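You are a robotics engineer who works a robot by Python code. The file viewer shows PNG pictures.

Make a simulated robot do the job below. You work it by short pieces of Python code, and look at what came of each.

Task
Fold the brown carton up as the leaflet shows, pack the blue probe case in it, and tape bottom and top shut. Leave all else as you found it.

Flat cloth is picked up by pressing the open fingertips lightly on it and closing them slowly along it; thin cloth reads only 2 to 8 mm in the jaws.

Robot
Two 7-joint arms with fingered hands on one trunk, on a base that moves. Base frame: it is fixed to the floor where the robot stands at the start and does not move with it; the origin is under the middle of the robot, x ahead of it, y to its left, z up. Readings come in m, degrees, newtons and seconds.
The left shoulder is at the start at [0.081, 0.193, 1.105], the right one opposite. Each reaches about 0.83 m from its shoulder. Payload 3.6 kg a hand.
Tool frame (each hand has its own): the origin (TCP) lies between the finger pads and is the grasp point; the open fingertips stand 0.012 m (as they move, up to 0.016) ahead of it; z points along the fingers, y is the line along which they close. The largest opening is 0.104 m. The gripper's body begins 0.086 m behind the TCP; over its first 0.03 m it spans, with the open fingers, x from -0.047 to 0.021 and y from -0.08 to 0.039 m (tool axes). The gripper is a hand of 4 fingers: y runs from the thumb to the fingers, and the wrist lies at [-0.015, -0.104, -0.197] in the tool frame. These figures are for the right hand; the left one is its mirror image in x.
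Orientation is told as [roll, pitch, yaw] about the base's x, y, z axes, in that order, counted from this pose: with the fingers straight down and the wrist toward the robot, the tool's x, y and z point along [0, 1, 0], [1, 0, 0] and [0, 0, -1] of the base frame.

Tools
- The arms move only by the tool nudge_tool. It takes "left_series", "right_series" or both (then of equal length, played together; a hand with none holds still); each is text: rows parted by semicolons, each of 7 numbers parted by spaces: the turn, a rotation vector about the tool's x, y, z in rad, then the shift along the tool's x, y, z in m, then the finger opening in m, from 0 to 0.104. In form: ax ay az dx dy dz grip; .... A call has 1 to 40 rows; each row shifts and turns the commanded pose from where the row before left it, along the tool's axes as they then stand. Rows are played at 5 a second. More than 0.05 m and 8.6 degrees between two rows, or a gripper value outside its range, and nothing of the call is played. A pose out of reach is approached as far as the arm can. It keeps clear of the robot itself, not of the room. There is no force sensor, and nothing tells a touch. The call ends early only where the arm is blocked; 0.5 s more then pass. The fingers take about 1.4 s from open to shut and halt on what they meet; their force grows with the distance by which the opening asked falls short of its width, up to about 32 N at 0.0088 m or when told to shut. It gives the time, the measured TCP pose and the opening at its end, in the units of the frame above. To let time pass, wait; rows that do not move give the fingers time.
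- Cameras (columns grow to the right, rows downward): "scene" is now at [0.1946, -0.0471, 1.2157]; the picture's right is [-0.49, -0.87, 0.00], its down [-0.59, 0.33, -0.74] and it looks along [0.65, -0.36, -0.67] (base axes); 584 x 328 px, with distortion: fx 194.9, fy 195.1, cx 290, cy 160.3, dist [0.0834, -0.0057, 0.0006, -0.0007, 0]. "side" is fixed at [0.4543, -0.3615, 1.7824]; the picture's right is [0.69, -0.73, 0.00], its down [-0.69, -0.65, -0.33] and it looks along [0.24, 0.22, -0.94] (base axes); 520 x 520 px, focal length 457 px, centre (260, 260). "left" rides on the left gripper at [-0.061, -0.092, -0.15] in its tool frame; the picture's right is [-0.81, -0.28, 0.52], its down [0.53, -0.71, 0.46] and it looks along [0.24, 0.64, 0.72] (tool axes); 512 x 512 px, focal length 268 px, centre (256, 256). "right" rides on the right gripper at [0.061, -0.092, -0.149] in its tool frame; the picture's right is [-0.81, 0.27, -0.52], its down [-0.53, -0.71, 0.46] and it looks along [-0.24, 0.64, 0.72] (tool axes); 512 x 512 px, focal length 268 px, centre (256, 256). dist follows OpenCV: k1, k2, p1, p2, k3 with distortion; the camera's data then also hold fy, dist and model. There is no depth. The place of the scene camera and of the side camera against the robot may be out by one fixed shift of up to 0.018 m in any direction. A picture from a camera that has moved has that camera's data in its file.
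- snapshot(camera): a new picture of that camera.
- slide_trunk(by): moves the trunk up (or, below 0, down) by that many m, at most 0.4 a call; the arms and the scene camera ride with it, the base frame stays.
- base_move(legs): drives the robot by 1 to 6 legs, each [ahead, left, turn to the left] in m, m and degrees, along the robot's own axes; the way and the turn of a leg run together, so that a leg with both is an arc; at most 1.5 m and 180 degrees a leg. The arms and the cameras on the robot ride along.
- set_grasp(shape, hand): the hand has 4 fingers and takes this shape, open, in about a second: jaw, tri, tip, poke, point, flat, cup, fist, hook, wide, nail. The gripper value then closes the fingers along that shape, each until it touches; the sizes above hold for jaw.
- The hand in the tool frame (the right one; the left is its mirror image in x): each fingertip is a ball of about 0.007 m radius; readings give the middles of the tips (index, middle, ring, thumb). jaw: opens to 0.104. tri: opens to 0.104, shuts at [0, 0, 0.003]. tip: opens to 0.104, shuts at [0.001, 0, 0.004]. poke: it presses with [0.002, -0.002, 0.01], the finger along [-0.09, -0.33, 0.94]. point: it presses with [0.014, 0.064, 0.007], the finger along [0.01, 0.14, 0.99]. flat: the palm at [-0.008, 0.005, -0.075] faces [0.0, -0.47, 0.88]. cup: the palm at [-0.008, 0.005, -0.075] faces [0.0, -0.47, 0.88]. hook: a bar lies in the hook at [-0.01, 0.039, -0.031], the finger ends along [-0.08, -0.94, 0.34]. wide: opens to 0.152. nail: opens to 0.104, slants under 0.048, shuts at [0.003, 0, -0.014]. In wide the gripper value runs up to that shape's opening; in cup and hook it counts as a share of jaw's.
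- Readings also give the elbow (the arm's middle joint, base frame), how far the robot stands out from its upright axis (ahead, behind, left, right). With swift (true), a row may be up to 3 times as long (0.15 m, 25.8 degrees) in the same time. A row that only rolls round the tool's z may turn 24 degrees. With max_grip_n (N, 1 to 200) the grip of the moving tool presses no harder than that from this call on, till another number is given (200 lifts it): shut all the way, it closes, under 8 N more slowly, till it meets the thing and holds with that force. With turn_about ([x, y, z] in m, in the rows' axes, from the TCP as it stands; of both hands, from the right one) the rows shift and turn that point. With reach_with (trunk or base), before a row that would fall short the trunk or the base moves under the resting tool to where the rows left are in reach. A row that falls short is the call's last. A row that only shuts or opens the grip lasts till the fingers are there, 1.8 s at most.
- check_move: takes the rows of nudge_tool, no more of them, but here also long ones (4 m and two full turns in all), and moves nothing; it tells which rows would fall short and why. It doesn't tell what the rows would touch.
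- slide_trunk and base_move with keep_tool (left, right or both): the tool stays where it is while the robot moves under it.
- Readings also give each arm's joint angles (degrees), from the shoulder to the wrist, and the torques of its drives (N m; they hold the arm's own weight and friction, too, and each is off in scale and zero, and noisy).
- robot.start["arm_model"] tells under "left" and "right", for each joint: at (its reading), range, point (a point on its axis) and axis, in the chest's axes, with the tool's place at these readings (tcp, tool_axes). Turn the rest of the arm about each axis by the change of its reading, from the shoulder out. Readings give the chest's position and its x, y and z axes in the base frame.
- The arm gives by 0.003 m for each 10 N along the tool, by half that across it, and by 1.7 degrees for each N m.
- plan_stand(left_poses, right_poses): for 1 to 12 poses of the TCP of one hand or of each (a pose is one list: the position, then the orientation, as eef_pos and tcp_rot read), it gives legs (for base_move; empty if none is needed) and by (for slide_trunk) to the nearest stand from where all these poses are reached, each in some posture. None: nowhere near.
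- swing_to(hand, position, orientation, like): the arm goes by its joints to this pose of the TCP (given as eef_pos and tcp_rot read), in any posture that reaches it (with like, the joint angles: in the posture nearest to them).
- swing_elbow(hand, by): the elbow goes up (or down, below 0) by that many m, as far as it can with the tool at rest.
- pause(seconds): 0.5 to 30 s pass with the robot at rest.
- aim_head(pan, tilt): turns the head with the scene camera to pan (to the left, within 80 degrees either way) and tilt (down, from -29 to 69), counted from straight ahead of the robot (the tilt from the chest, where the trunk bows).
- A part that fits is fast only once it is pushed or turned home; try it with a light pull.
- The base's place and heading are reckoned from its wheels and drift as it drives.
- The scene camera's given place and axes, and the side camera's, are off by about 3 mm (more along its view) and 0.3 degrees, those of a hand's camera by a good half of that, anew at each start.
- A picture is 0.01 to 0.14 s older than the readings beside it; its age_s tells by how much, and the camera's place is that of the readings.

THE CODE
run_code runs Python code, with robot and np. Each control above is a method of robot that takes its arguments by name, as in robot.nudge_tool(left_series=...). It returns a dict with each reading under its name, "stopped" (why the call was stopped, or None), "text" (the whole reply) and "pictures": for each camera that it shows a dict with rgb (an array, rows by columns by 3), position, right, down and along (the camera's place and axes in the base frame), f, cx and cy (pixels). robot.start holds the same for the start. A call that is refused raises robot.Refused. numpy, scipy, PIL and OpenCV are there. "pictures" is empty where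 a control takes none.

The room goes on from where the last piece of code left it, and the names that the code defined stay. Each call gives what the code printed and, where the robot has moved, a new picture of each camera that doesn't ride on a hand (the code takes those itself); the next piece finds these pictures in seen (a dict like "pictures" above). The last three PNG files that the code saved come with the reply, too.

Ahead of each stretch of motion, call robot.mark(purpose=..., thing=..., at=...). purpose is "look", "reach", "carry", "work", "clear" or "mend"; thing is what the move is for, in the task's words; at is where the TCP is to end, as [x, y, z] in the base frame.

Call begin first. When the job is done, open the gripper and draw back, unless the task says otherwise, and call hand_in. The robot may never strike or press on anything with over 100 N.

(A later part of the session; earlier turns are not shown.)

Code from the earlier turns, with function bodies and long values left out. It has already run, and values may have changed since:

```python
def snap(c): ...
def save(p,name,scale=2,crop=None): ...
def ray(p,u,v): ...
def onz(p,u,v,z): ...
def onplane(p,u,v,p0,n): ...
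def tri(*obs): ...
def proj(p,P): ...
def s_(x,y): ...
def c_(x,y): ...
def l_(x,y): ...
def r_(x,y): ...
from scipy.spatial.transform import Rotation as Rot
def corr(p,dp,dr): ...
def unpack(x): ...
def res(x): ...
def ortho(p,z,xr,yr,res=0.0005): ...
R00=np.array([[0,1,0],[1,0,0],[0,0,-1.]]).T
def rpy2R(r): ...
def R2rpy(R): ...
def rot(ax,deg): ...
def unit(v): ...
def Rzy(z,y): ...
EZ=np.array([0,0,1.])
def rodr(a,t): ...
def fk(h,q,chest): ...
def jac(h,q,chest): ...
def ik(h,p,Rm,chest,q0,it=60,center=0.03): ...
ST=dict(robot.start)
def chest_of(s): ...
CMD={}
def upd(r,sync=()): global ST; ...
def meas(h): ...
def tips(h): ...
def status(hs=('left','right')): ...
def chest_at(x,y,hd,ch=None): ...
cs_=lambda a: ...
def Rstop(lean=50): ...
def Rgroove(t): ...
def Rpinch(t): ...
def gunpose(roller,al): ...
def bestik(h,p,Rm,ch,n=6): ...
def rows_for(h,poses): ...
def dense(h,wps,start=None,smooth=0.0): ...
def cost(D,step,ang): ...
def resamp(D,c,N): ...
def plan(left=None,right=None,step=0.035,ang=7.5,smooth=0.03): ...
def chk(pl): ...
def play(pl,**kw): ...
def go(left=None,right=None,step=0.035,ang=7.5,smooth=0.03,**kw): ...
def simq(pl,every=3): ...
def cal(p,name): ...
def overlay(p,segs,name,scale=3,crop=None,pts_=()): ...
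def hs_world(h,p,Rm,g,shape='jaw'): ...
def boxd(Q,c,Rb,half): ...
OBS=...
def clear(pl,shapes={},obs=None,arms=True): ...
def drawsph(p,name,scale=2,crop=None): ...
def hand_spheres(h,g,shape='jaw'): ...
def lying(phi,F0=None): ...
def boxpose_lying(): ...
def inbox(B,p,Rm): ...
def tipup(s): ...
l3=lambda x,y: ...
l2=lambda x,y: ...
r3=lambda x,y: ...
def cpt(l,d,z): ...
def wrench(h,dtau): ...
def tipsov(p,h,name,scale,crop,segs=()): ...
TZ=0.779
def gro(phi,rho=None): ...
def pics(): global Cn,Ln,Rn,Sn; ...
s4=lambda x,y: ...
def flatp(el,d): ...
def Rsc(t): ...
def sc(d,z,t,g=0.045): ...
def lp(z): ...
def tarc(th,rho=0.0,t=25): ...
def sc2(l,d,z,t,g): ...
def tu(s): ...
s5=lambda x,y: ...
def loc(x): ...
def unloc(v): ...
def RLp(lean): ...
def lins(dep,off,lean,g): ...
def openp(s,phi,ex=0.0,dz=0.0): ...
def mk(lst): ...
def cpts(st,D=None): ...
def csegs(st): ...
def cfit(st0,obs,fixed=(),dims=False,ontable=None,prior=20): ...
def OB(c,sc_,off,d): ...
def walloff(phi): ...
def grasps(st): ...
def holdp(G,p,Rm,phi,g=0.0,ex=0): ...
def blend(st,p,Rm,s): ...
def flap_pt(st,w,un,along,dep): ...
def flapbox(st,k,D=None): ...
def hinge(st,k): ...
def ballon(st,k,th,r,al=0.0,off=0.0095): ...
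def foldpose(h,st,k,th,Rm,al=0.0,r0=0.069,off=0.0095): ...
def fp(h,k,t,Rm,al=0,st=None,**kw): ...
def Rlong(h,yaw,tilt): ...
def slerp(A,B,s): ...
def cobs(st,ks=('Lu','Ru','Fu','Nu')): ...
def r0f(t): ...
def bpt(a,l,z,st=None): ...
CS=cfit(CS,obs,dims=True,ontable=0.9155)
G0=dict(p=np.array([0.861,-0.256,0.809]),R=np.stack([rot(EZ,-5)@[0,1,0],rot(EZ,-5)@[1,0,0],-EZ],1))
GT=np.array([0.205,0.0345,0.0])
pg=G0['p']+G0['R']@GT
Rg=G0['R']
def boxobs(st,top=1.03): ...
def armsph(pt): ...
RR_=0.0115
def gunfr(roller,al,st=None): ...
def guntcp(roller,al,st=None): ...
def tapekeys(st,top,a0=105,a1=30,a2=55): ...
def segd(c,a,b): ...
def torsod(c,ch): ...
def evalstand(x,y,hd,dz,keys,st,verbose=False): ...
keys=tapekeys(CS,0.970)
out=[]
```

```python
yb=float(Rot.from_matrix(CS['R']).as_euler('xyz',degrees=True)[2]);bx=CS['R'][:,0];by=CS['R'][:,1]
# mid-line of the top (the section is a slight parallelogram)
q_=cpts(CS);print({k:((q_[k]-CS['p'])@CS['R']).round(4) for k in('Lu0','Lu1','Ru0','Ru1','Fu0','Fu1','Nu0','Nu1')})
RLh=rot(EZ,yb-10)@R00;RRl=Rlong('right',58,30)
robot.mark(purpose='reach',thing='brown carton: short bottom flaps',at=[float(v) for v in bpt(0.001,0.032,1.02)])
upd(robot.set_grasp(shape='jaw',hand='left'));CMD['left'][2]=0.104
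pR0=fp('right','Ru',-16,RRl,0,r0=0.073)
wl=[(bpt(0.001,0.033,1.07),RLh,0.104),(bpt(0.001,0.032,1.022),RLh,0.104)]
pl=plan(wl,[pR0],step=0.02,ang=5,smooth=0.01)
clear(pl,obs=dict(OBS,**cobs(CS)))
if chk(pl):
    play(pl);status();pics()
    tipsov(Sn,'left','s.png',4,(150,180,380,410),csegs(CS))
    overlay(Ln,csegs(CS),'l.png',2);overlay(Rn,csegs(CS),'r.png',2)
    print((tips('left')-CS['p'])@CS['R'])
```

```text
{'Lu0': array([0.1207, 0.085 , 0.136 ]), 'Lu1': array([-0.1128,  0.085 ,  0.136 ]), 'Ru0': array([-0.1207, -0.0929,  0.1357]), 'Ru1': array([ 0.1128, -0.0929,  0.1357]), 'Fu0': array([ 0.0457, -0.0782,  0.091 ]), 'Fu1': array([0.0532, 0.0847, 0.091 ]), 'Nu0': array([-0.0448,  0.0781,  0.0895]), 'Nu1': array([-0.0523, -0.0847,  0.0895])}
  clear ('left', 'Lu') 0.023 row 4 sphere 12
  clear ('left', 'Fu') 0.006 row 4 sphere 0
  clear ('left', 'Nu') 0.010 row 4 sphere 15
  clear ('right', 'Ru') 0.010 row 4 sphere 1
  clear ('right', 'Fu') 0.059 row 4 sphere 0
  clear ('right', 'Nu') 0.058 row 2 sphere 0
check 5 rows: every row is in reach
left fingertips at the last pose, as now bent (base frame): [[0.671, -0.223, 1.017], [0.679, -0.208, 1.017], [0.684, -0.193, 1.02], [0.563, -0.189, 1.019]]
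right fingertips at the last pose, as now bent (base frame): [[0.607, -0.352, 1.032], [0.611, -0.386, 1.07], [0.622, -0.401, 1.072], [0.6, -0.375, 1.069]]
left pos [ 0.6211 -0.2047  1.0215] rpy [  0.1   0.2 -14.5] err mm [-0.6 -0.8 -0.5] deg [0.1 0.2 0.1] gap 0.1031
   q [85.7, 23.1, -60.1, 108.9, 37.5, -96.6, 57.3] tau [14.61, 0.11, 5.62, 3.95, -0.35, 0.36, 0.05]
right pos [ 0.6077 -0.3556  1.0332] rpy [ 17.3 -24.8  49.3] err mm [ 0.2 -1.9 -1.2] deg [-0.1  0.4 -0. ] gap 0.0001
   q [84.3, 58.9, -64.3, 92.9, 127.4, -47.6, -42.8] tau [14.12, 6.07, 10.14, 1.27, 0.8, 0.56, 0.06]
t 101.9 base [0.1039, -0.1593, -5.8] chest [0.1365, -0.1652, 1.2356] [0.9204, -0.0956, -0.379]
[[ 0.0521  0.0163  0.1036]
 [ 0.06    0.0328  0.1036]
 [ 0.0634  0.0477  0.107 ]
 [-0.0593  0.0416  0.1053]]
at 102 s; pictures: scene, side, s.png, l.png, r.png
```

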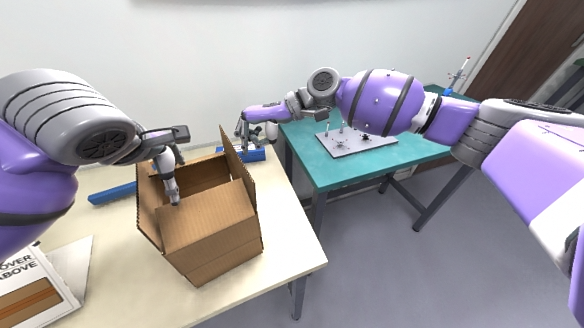

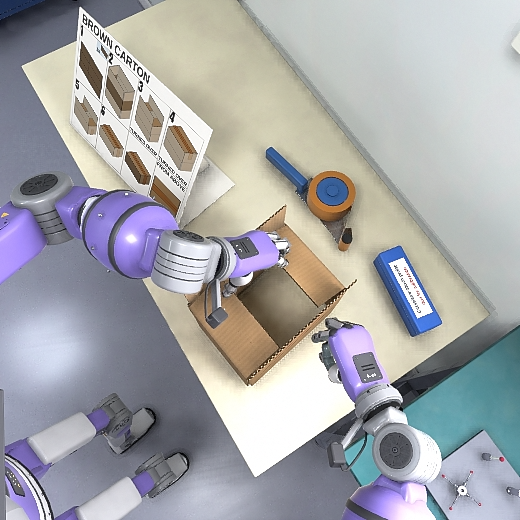

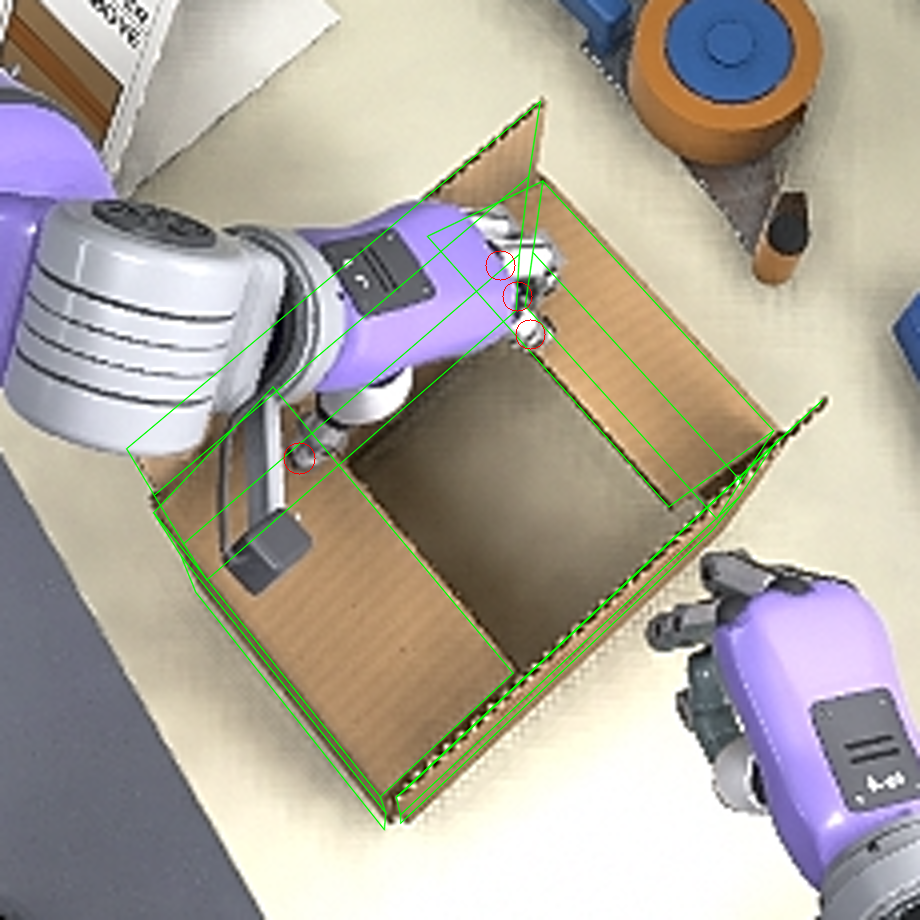

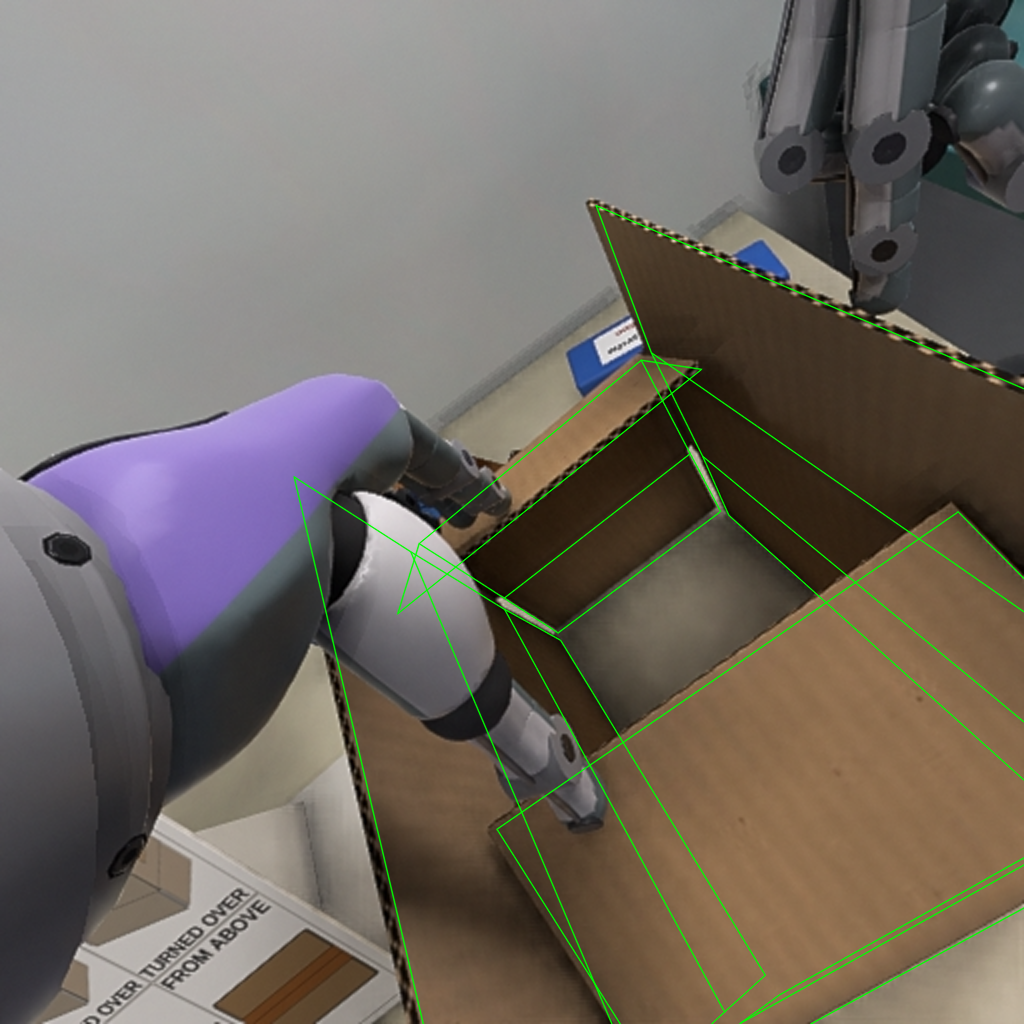

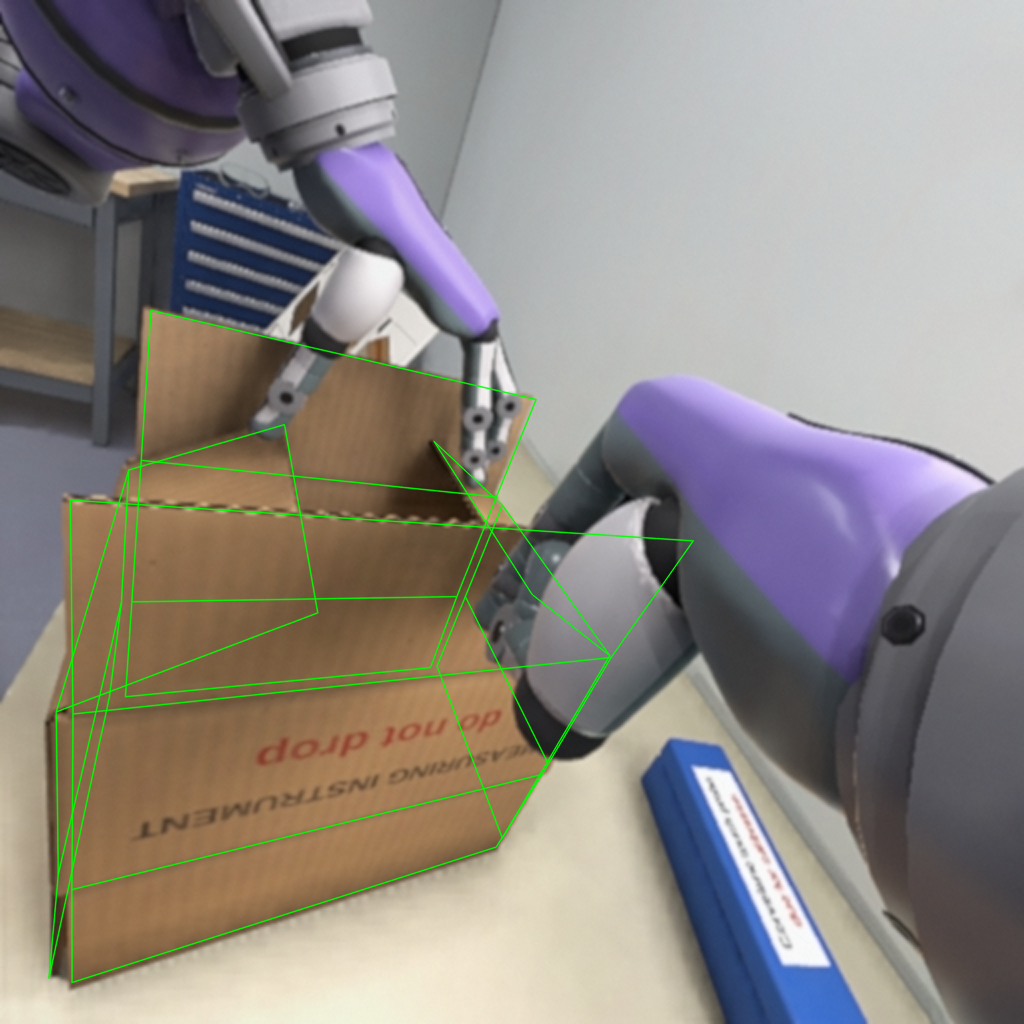

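```python
robot.mark(purpose='work',thing='brown carton: hold short flaps down, fold right long flap',at=[float(v) for v in fp('right','Ru',90,RRl)[0]])
pH=bpt(0.002,0.032,0.972)
wl=[(CMD['left'][0]+(pH-CMD['left'][0])*s,RLh,0.104-0.006*s) for s in (0.25,0.5,0.72,0.88,1,1,1,1,1,1)]
tsR=[-16,-16,-15,-13,-9,-3,4,11,18,26]
wr_=[fp('right','Ru',t,RRl,0,r0=r0f(t)) for t in tsR]
pl={'left':wl,'right':wr_};clear(pl)
if chk(pl):
    play(pl);status();pics()
    stx=dict(CS);stx['b']=dict(CS['b'],Fu=-92,Nu=-92,Ru=-26)
    overlay(Sn,csegs(stx),'s.png',4,(150,180,380,410))
    overlay(Ln,csegs(stx),'l.png',2);overlay(Rn,csegs(stx),'r.png',2)
```

```text
clear ('l', 'r') 0.060 row 9 sphere (21, 2)
check 10 rows: every row is in reach
left fingertips at the last pose, as now bent (base frame): [[0.672, -0.223, 0.967], [0.681, -0.208, 0.967], [0.685, -0.193, 0.971], [0.563, -0.189, 0.969]]
right fingertips at the last pose, as now bent (base frame): [[0.611, -0.302, 1.029], [0.615, -0.336, 1.067], [0.626, -0.351, 1.069], [0.604, -0.325, 1.066]]
left pos [ 0.6209 -0.2046  0.9724] rpy [  0.2   0.  -14.5] err mm [-1.8 -0.6  0.4] deg [ 0.2 -0.1  0.1] gap 0.0954
   q [81.2, 24.4, -63.7, 107.9, 32.9, -90.8, 58.4] tau [12.19, -0.71, 4.0, 3.83, 0.11, 0.38, 0.04]
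right pos [ 0.6118 -0.3063  1.0312] rpy [ 17.2 -24.9  49.3] err mm [ 0.2 -2.7 -0.2] deg [-0.   0.2 -0. ] gap 0.0001
   q [85.8, 54.4, -66.8, 96.4, 120.3, -42.2, -34.6] tau [13.95, 2.16, 8.51, 2.01, 0.72, 0.71, 0.1]
t 104.4 base [0.1038, -0.1593, -5.8] chest [0.1365, -0.1655, 1.236] [0.9206, -0.0956, -0.3787]
at 104 s; pictures: scene, side, s.png, l.png, r.png
```

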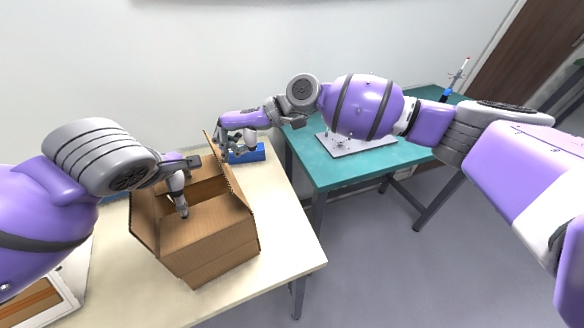

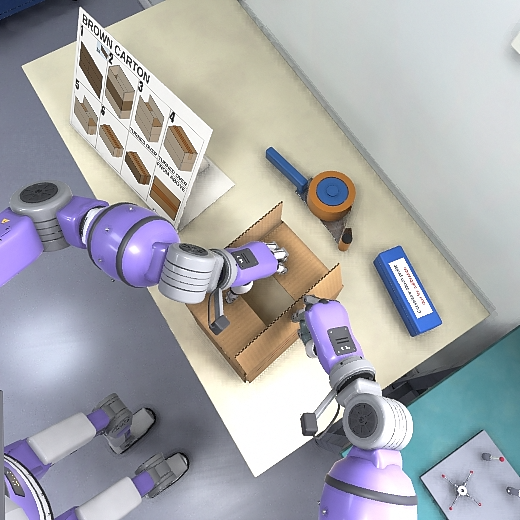

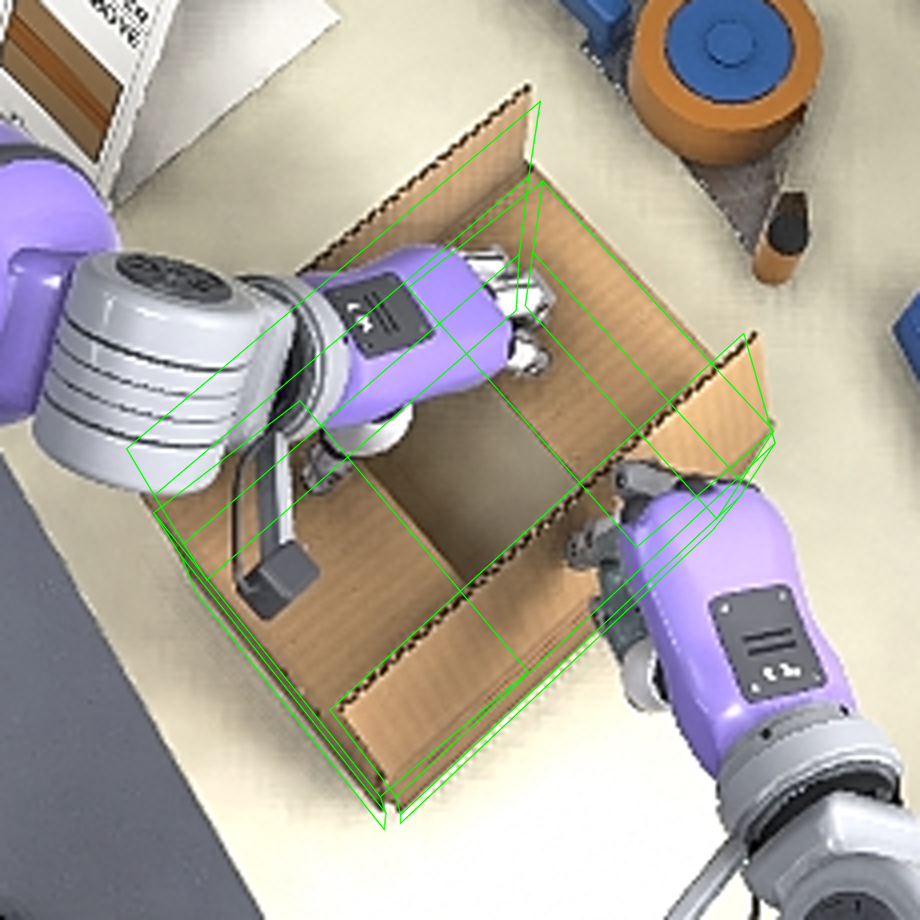

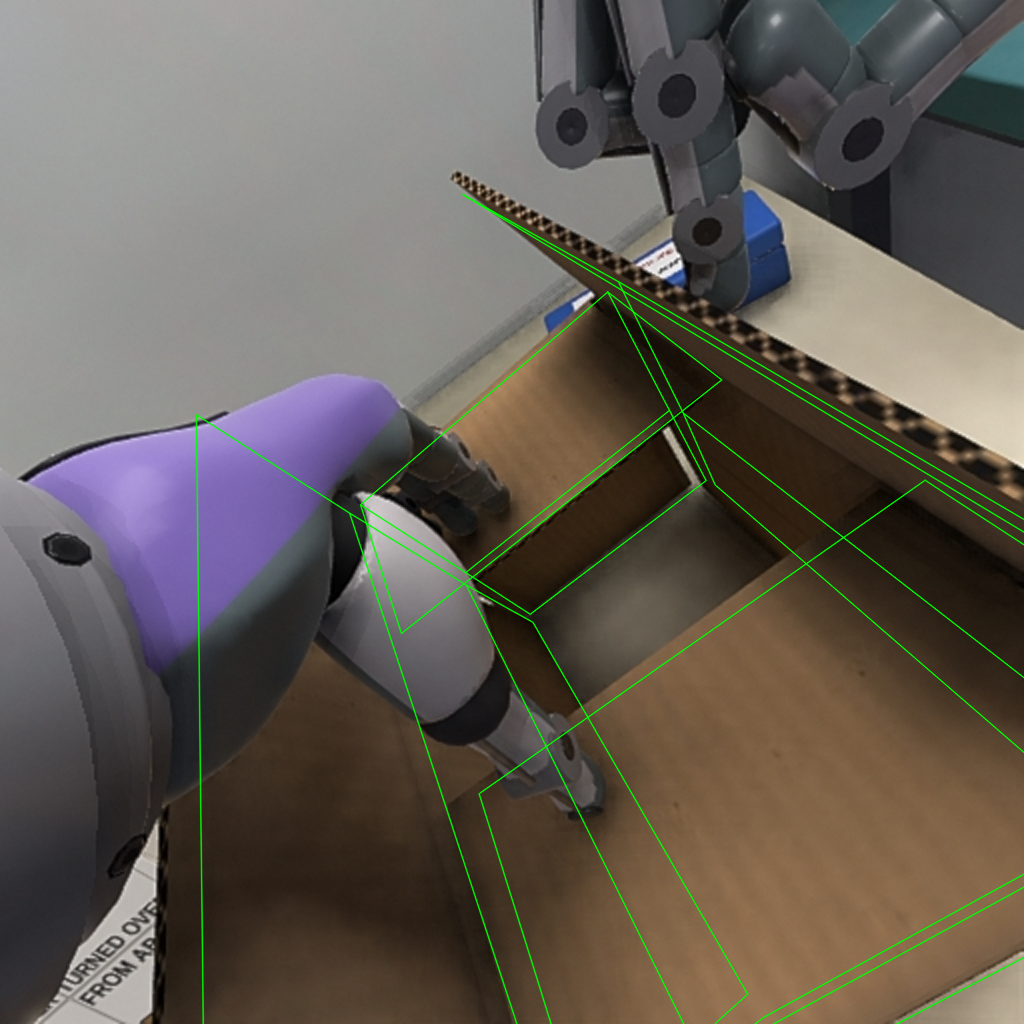

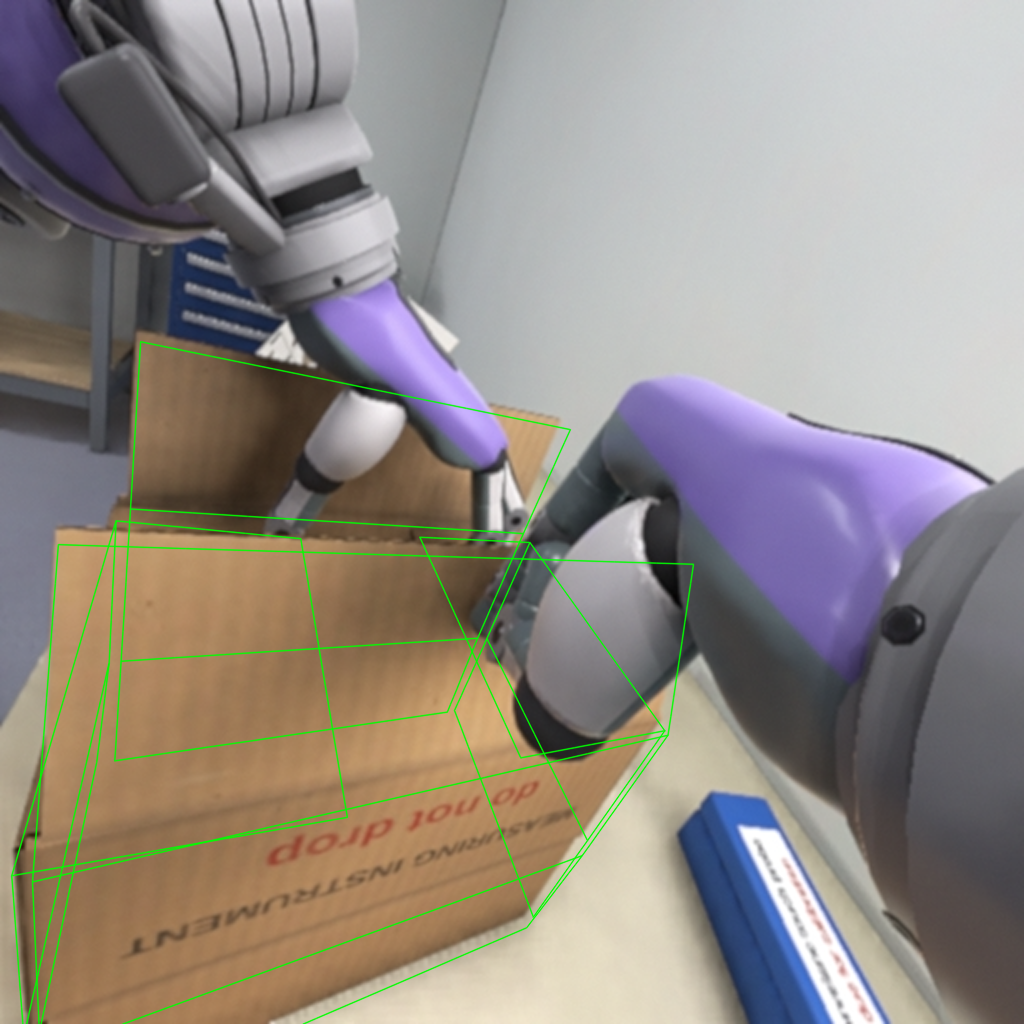

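```python
CS['p']=CS['p']+0.005*by
def jtips(h,g):
    a=g/2+0.0075;m=1 if h=='right' else -1
    return np.array([[0.006,a,0.004],[-0.011,a,0.004],[-0.028,a,0],[0,-a,0.0025]])*[m,1,1]
def jawfold(h,st,k,th,Rm,g,al=0,r0=0.069,off=0.0095):
    c0,d,up,n=hinge(st,k);c,s=cs_(th);m=c*n+s*up
    T=jtips(h,g)@Rm.T;lead=(T[0]+T[3])/2;lead=lead-m*((lead@m)-(T@m).min())
    return ballon(st,k,th,r0-0.007*np.radians(max(th,0)),al,off)-lead,Rm,g
def RLj(t): return rot(bx,-(20-16*np.clip(t/90,0,1)))@rot(EZ,yb-3)@R00
tsR=[34,42,50,58,66,74,81,86,90]
wr_=[fp('right','Ru',t,RRl,0,r0=r0f(t)) for t in tsR]
pL0=jawfold('left',CS,'Lu',-12,RLj(0),0.06,r0=0.072)
a=plan(left=[(pH+0.004*by+[0,0,0.05],RLh,0.098),(bpt(0,0.06,1.08),slerp(RLh,RLj(0),0.3),0.08),(pL0[0]+[0,0.004,0.04],RLj(0),0.06),pL0],step=0.022,ang=6,smooth=0.014)['left']
wl=[tuple(CMD['left'])]*7+a;wr_=wr_+[wr_[-1]]*(len(wl)-len(wr_))
pl={'left':wl,'right':wr_};print(len(wl),pL0[0]);clear(pl,obs=dict(OBS,**cobs(CS,('Lu',))))
if chk(pl):
    robot.mark(purpose='work',thing='brown carton: fold right long bottom flap',at=[float(v) for v in wr_[-1][0]])
    play(pl);status();pics()
    stx=dict(CS);stx['b']=dict(CS['b'],Fu=-90,Nu=-90,Ru=-90)
    overlay(Sn,csegs(stx),'s.png',4,(150,180,380,410))
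    overlay(Ln,csegs(stx),'l.png',2);overlay(Rn,csegs(stx),'r.png',2)
```

```text
17 [ 0.6325 -0.1141  1.0353]
  clear ('left', 'Lu') 0.010 row 10 sphere 10
  clear ('l', 'r') 0.024 row 5 sphere (4, 2)
check 17 rows: every row is in reach
left fingertips at the last pose, as now bent (base frame): [[0.686, -0.128, 1.034], [0.688, -0.112, 1.028], [0.69, -0.097, 1.025], [0.575, -0.108, 1.032]]
right fingertips at the last pose, as now bent (base frame): [[0.611, -0.262, 0.974], [0.618, -0.294, 1.012], [0.629, -0.309, 1.013], [0.607, -0.283, 1.011]]
left pos [ 0.6308 -0.1151  1.0357] rpy [-19.9  -1.3  -7.6] err mm [-1.7 -1.   0.4] deg [ 0.  -0.3 -0.2] gap 0.0537
   q [71.6, 42.3, -41.4, 117.2, 49.1, -80.8, 58.5] tau [12.42, 2.98, 4.32, 3.97, -0.22, 0.42, 0.09]
right pos [ 0.613  -0.2634  0.9755] rpy [ 17.2 -24.9  49.3] err mm [-1.8 -1.8 -0.9] deg [-0.   0.2 -0. ] gap 0.0001
   q [81.6, 48.7, -70.9, 95.0, 115.9, -34.8, -35.5] tau [15.67, 4.13, 9.6, 1.65, 0.56, 0.6, 0.08]
t 108.3 base [0.1039, -0.1593, -5.8] chest [0.1367, -0.1637, 1.2372] [0.9209, -0.0957, -0.3778]
at 108 s; pictures: scene, side, s.png, l.png, r.png
```

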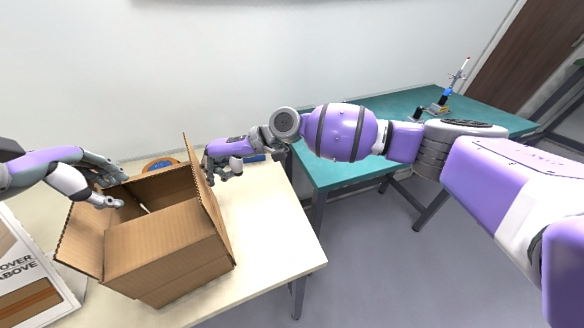

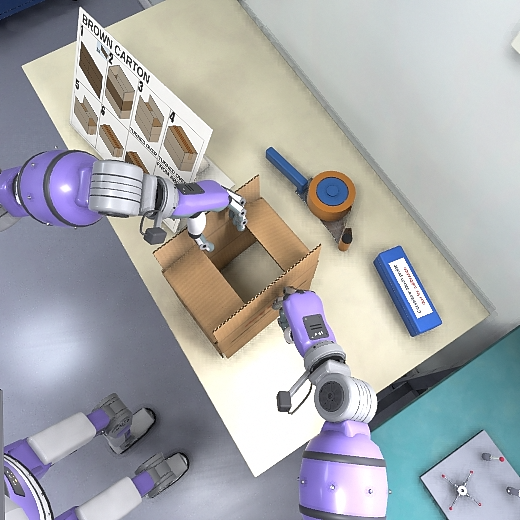

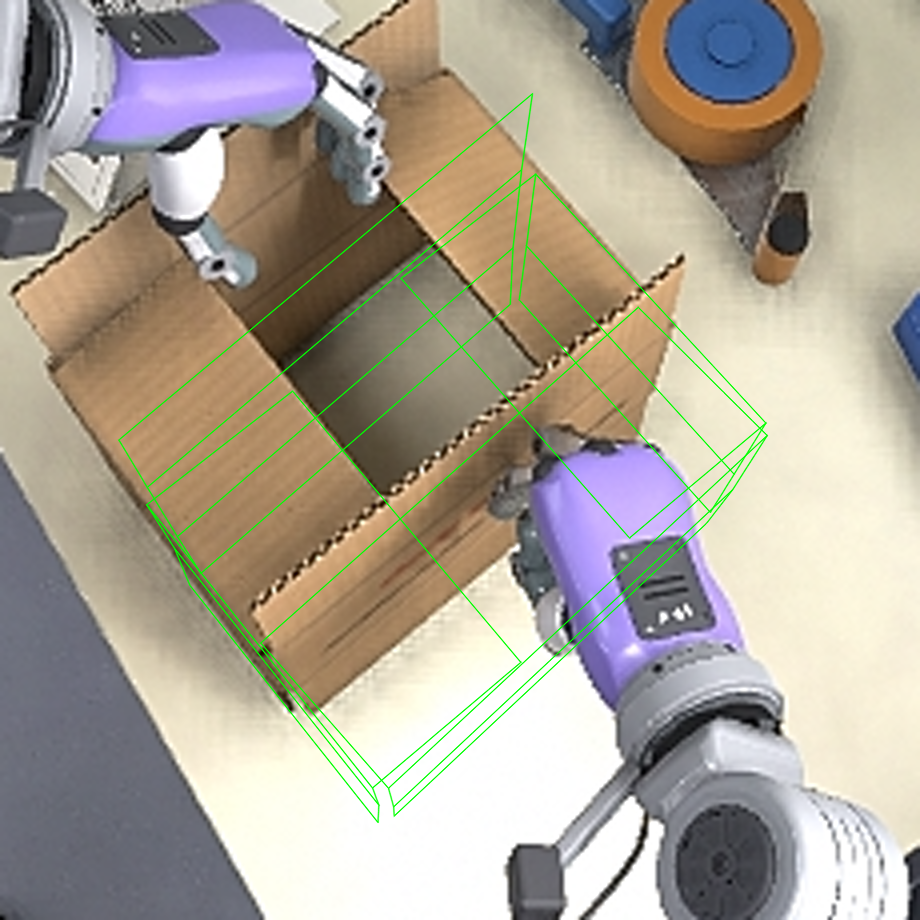

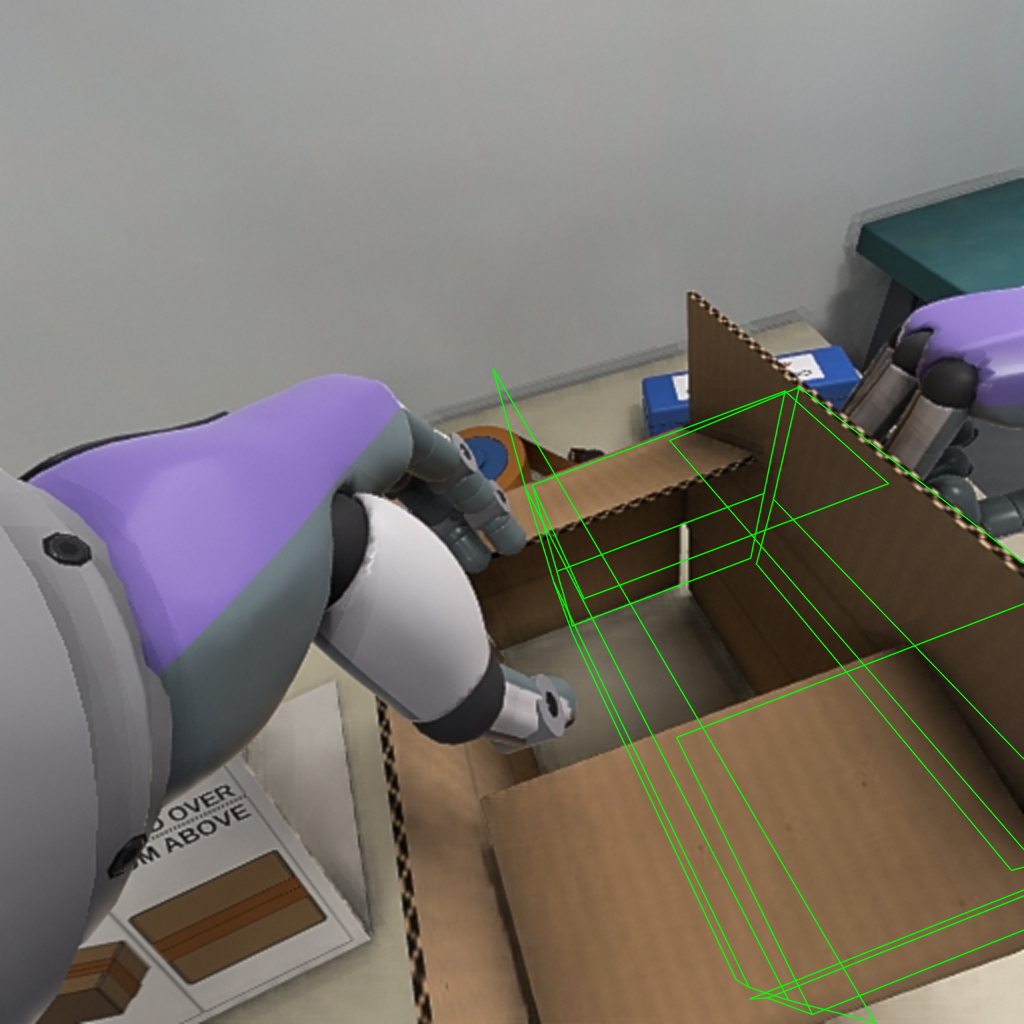

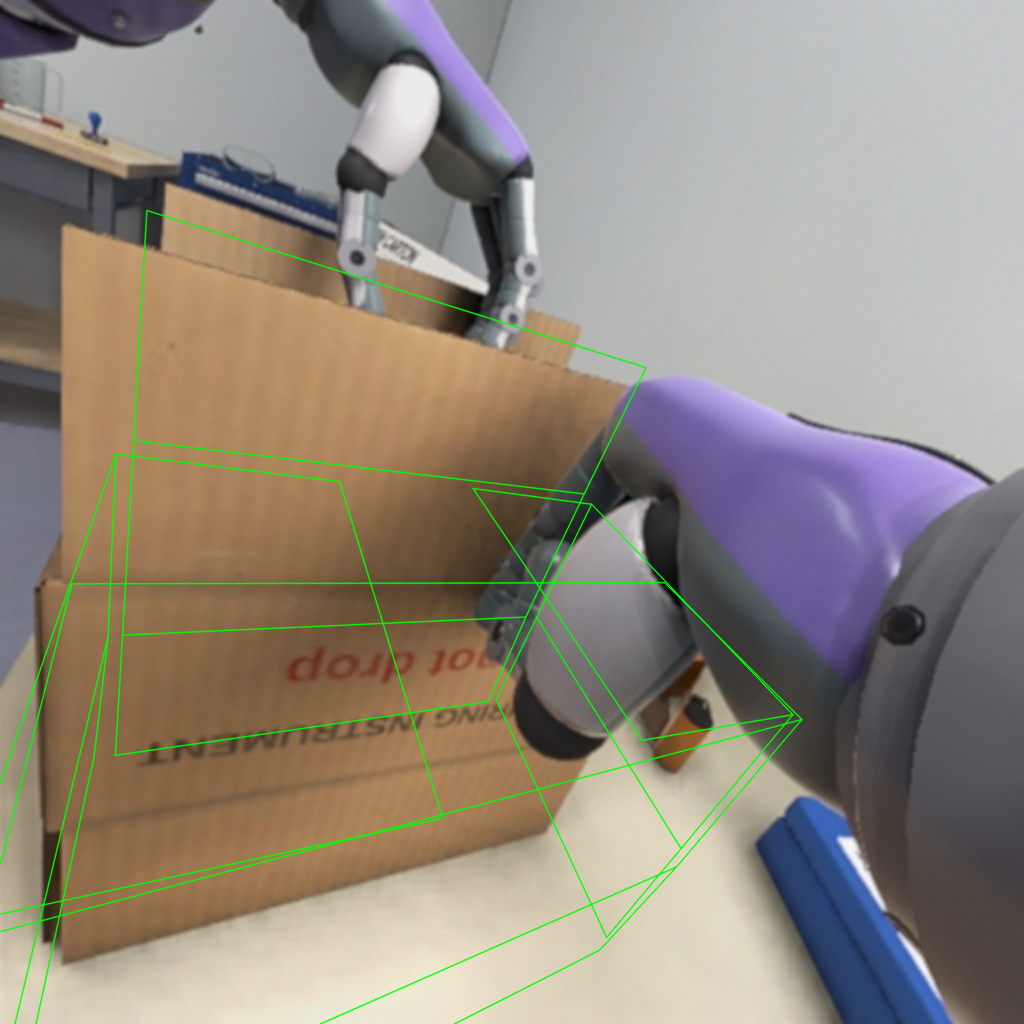

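```python
obs=OB(Sn,4,(150,180),dict(Lu1=(14,290),Ru1=(683,257),Ru0=(252,609),Fuh1=(445,70),Nuh0=(52,370),Rd0=(314,712)))+OB(Sn,1,(0,0),dict(Lu0=(259.5,175.5)))\
+OB(Ln,2,(0,0),dict(Ru1=(691,293),Fu0=(752,457),Nu0=(482,797),Nu1=(904,648)))\
+OB(Rn,2,(0,0),dict(Ru0=(62,226),Lu1=(164,183),Lu0=(582,324),Rd0=(62,963),Rd1=(546,833),Rdh0=(61,830),Ruh0=(62,582)))
st0=dict(CS);st0['p']=CS['p']+0.07*by
CS=cfit(st0,obs)
overlay(Ln,csegs(CS),'l.png',2);overlay(Rn,csegs(CS),'r.png',2);overlay(Cn,csegs(CS),'c.png',4,(20,100,300,328))
print((tips('left')-CS['p'])@CS['R'],(tips('right')-CS['p'])@CS['R'])
print('force L',wrench('left',np.array(ST['left_joint torques'])-[12.21, 3.72, 4.84, 4.1, 0.34, 0.62, 0.04]).round(1))
```

```text
p [ 0.6266 -0.1571  0.9179] loc [0.0157 0.1051 0.9179] rpy [-0.8  0.4 -6.7] phi 87.6 {'Ru': -0.4, 'Rd': 2.2, 'Fu': -59.4, 'Fd': -0.2, 'Lu': -2.0, 'Ld': -1.8, 'Nu': -76.8, 'Nd': 2.6}
res px [('Lu1', 2.1), ('Ru0', 1.8), ('Nuh0', 1.8), ('Rd0', 2.7), ('Ru1', 1.8), ('Ru0', 4.1), ('Lu1', 4.0), ('Lu0', 3.8), ('Rdh0', 2.6), ('Ruh0', 2.3)] rms 2.2 lowest 0.78
[[ 0.0325  0.0327  0.1176]
 [ 0.0347  0.0492  0.1122]
 [ 0.0377  0.0652  0.1096]
 [-0.034   0.0399  0.114 ]] [[-0.0028 -0.1045  0.0551]
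 [ 0.0048 -0.1384  0.0923]
 [ 0.0169 -0.1514  0.0936]
 [-0.0077 -0.1287  0.092 ]]
force L [-1.4  4.6  0.1 -1.1  0.  -0.8]
at 108 s; pictures: l.png, r.png, c.png
```

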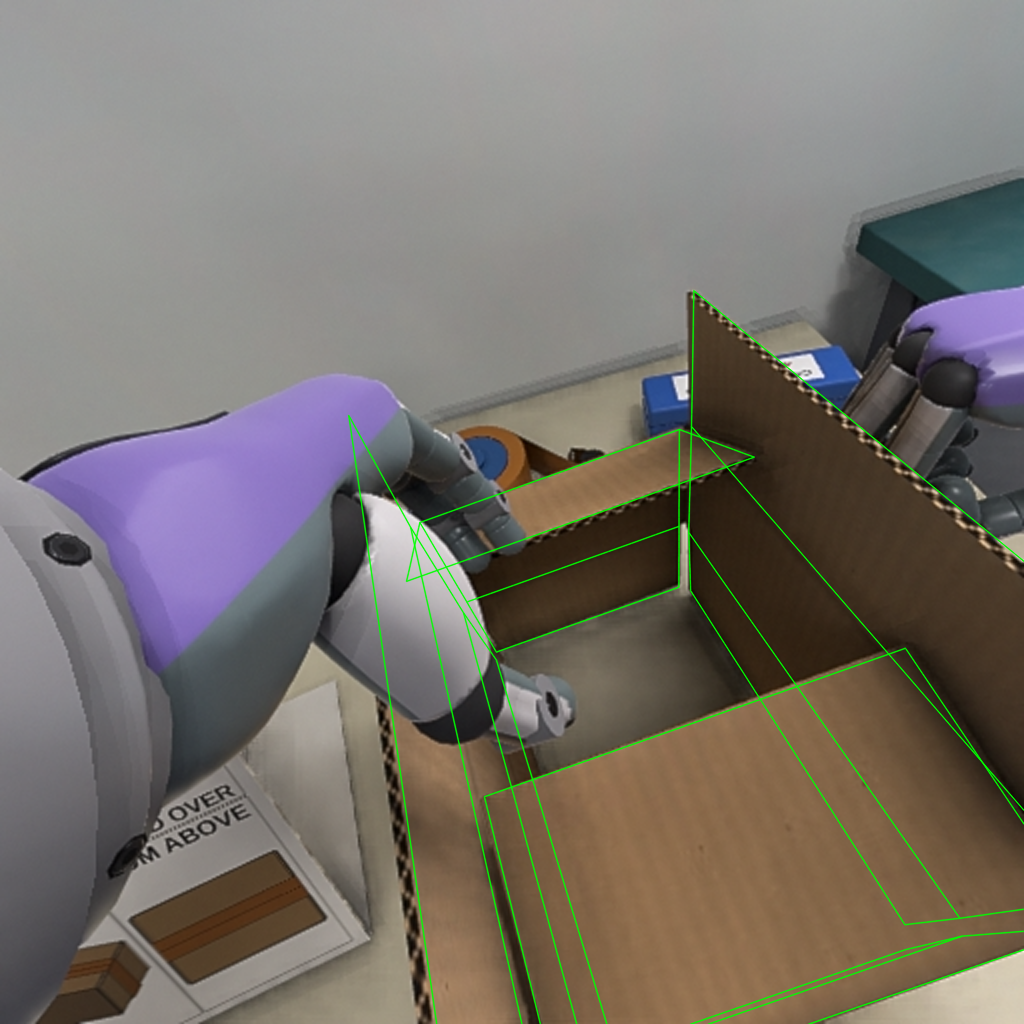

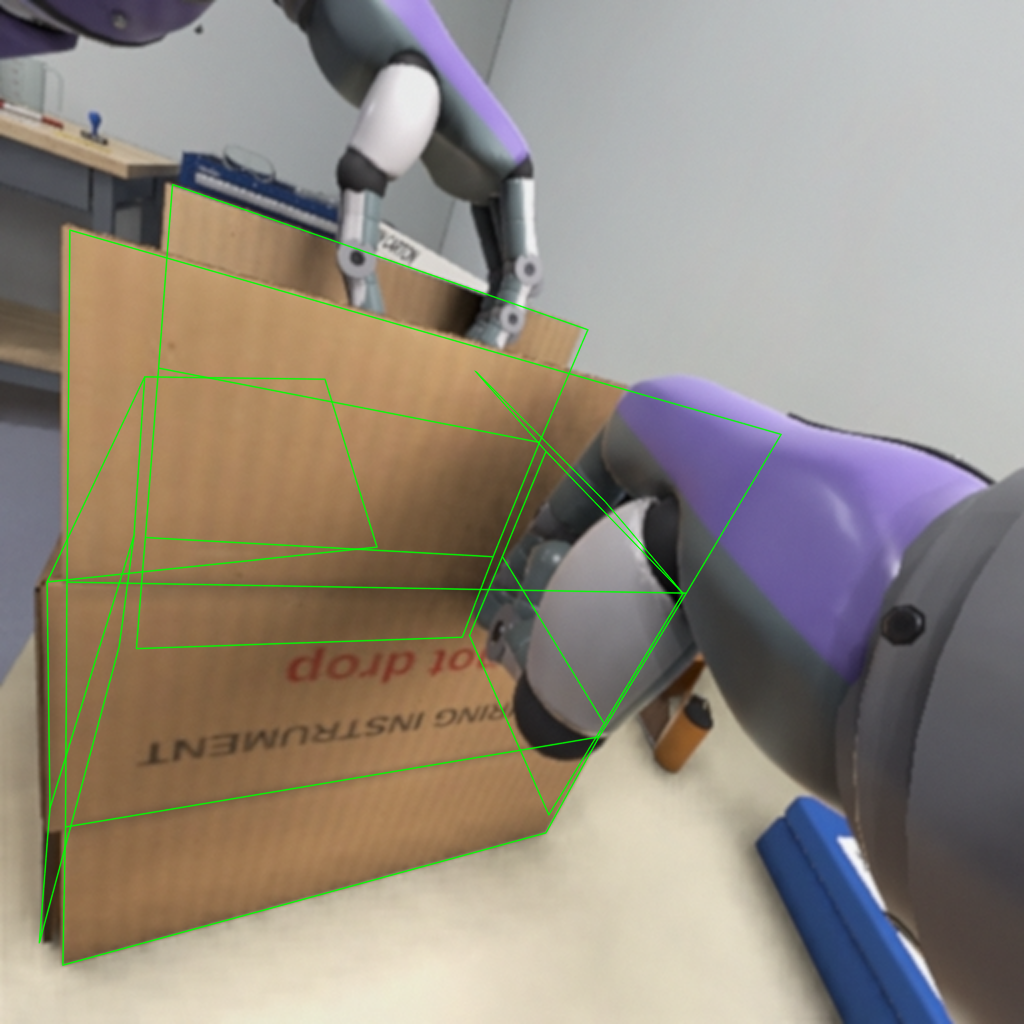

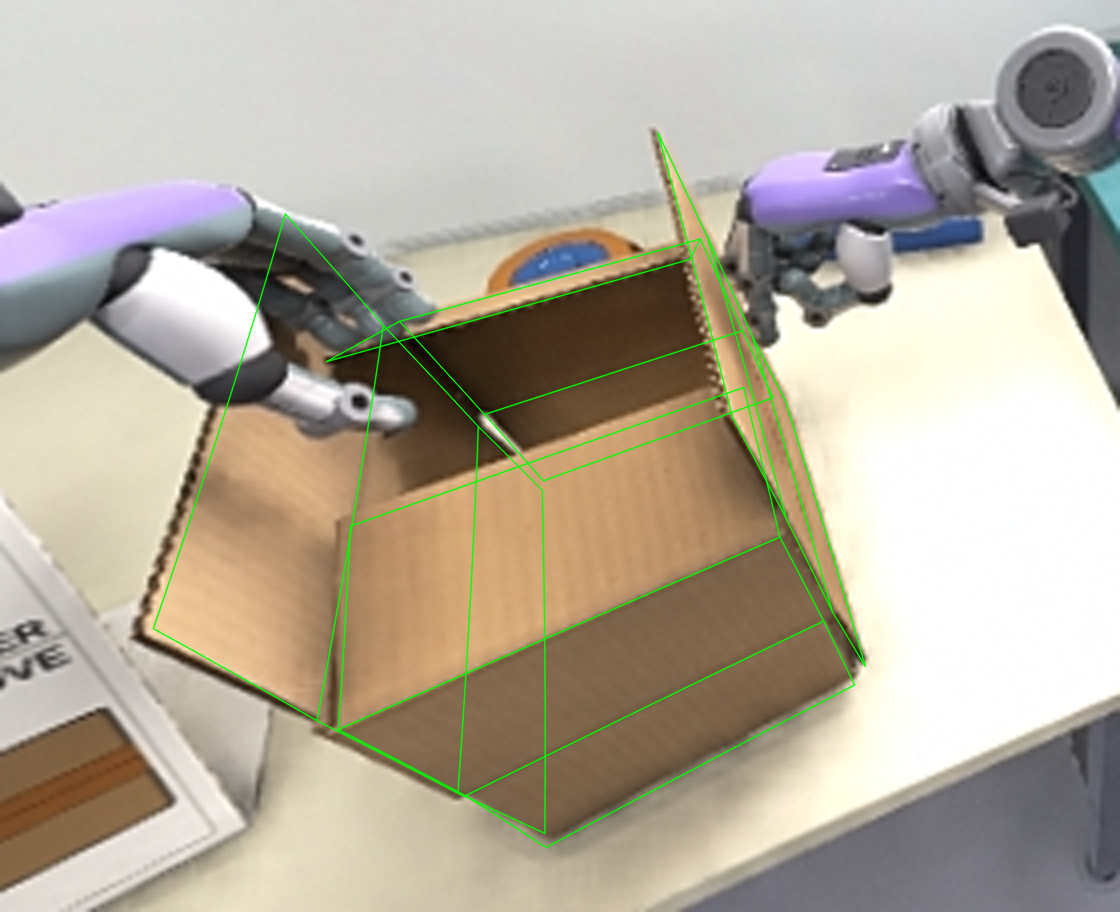

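```python
def setbox():
    global yb,bx,by
    yb=float(np.degrees(np.arctan2(CS['R'][1,0],CS['R'][0,0])));bx=rot(EZ,yb)@[1,0,0];by=rot(EZ,yb)@[0,1,0]
CS['R']=rot(EZ,-6.7);CS['p'][2]=0.916;CS['p']=CS['p']+0.001*by;setbox()
def pinchpose(st,k,th,al,r,g,lag=0,h='right'):
    c0,d,up,n=hinge(st,k);c,s=cs_(th);u=c*up-s*n
    c2,s2=cs_(th-lag);u2=c2*up-s2*n;m2=c2*n+s2*up
    Rm=Rzy(-u2,-m2)
    return c0+al*d+r*u-Rm@[0,0,0.003],Rm,g
pP=pinchpose(CS,'Ru',0,0.072,0.064,0.04);print(pP[0],R2rpy(pP[1]))
RLh=rot(EZ,yb-10)@R00
wl=[(CMD['left'][0]+[0,-0.008,0.03],CMD['left'][1],0.06),(bpt(-0.01,0.015,1.095),RLh,0.075)]
wr_=[(CMD['right'][0]+[0.01,-0.018,0.04],slerp(RRl,pP[1],0.2),0),(pP[0]+[-0.03,-0.03,0.045],slerp(RRl,pP[1],0.7),0),(pP[0]+[0,0,0.058],pP[1],0)]
pl=plan(wl,wr_,step=0.03,ang=7,smooth=0.02)
clear(pl,obs=dict(OBS,**cobs(CS)));simq(pl,4)
print(chk(pl))
```

```text
[ 0.6849 -0.2479  1.0345] [ 0.   0.  83.3]
  clear ('left', 'Lu') 0.005 row 0 sphere 11
  clear ('left', 'Fu') 0.030 row 0 sphere 10
  clear ('left', 'Nu') 0.057 row 0 sphere 15
  clear ('right', 'Ru') 0.008 row 0 sphere 2
  clear ('right', 'Fu') 0.037 row 0 sphere 1
  clear ('right', 'Nu') 0.052 row 0 sphere 0
  clear ('l', 'r') 0.044 row 6 sphere (2, 2)
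left 0 [ 0.632 -0.119  1.052] e 0.000 m 27 [ 77.  43. -45. 117.  51. -81.  61.] el [0.4  0.2  1.11] wr [ 0.54 -0.02  1.23]
left 4 [ 0.624 -0.133  1.084] e 0.000 m 28 [ 99.  42. -65. 116.  58. -85.  62.] el [0.44 0.19 1.19] wr [ 0.53 -0.07  1.28]
left 6 [ 0.619 -0.14   1.095] e 0.000 m 29 [109.  40. -74. 115.  61. -86.  61.] el [0.45 0.18 1.22] wr [ 0.52 -0.1   1.29]
right 0 [ 0.621 -0.272  1.   ] e 0.000 m 51 [ 83.  47. -66.  93. 113. -44. -35.] el [ 0.32 -0.59  1.13] wr [ 0.57 -0.45  1.13]
right 4 [ 0.656 -0.275  1.078] e 0.000 m 39 [ 98.  31. -60.  74. 104. -76. -42.] el [ 0.39 -0.53  1.18] wr [ 0.65 -0.41  1.26]
right 6 [ 0.685 -0.248  1.093] e 0.000 m 30 [107.  18. -64.  57. 101. -85. -52.] el [ 0.43 -0.46  1.21] wr [ 0.69 -0.35  1.29]
check 7 rows: every row is in reach
left fingertips at the last pose, as now bent (base frame): [[0.648, -0.156, 1.09], [0.655, -0.14, 1.09], [0.661, -0.125, 1.093], [0.585, -0.131, 1.091]]
right fingertips at the last pose, as now bent (base frame): [[0.683, -0.248, 1.088], [0.694, -0.255, 1.138], [0.709, -0.259, 1.146], [0.679, -0.252, 1.132]]
True
at 108 s; pictures: scene, side
```

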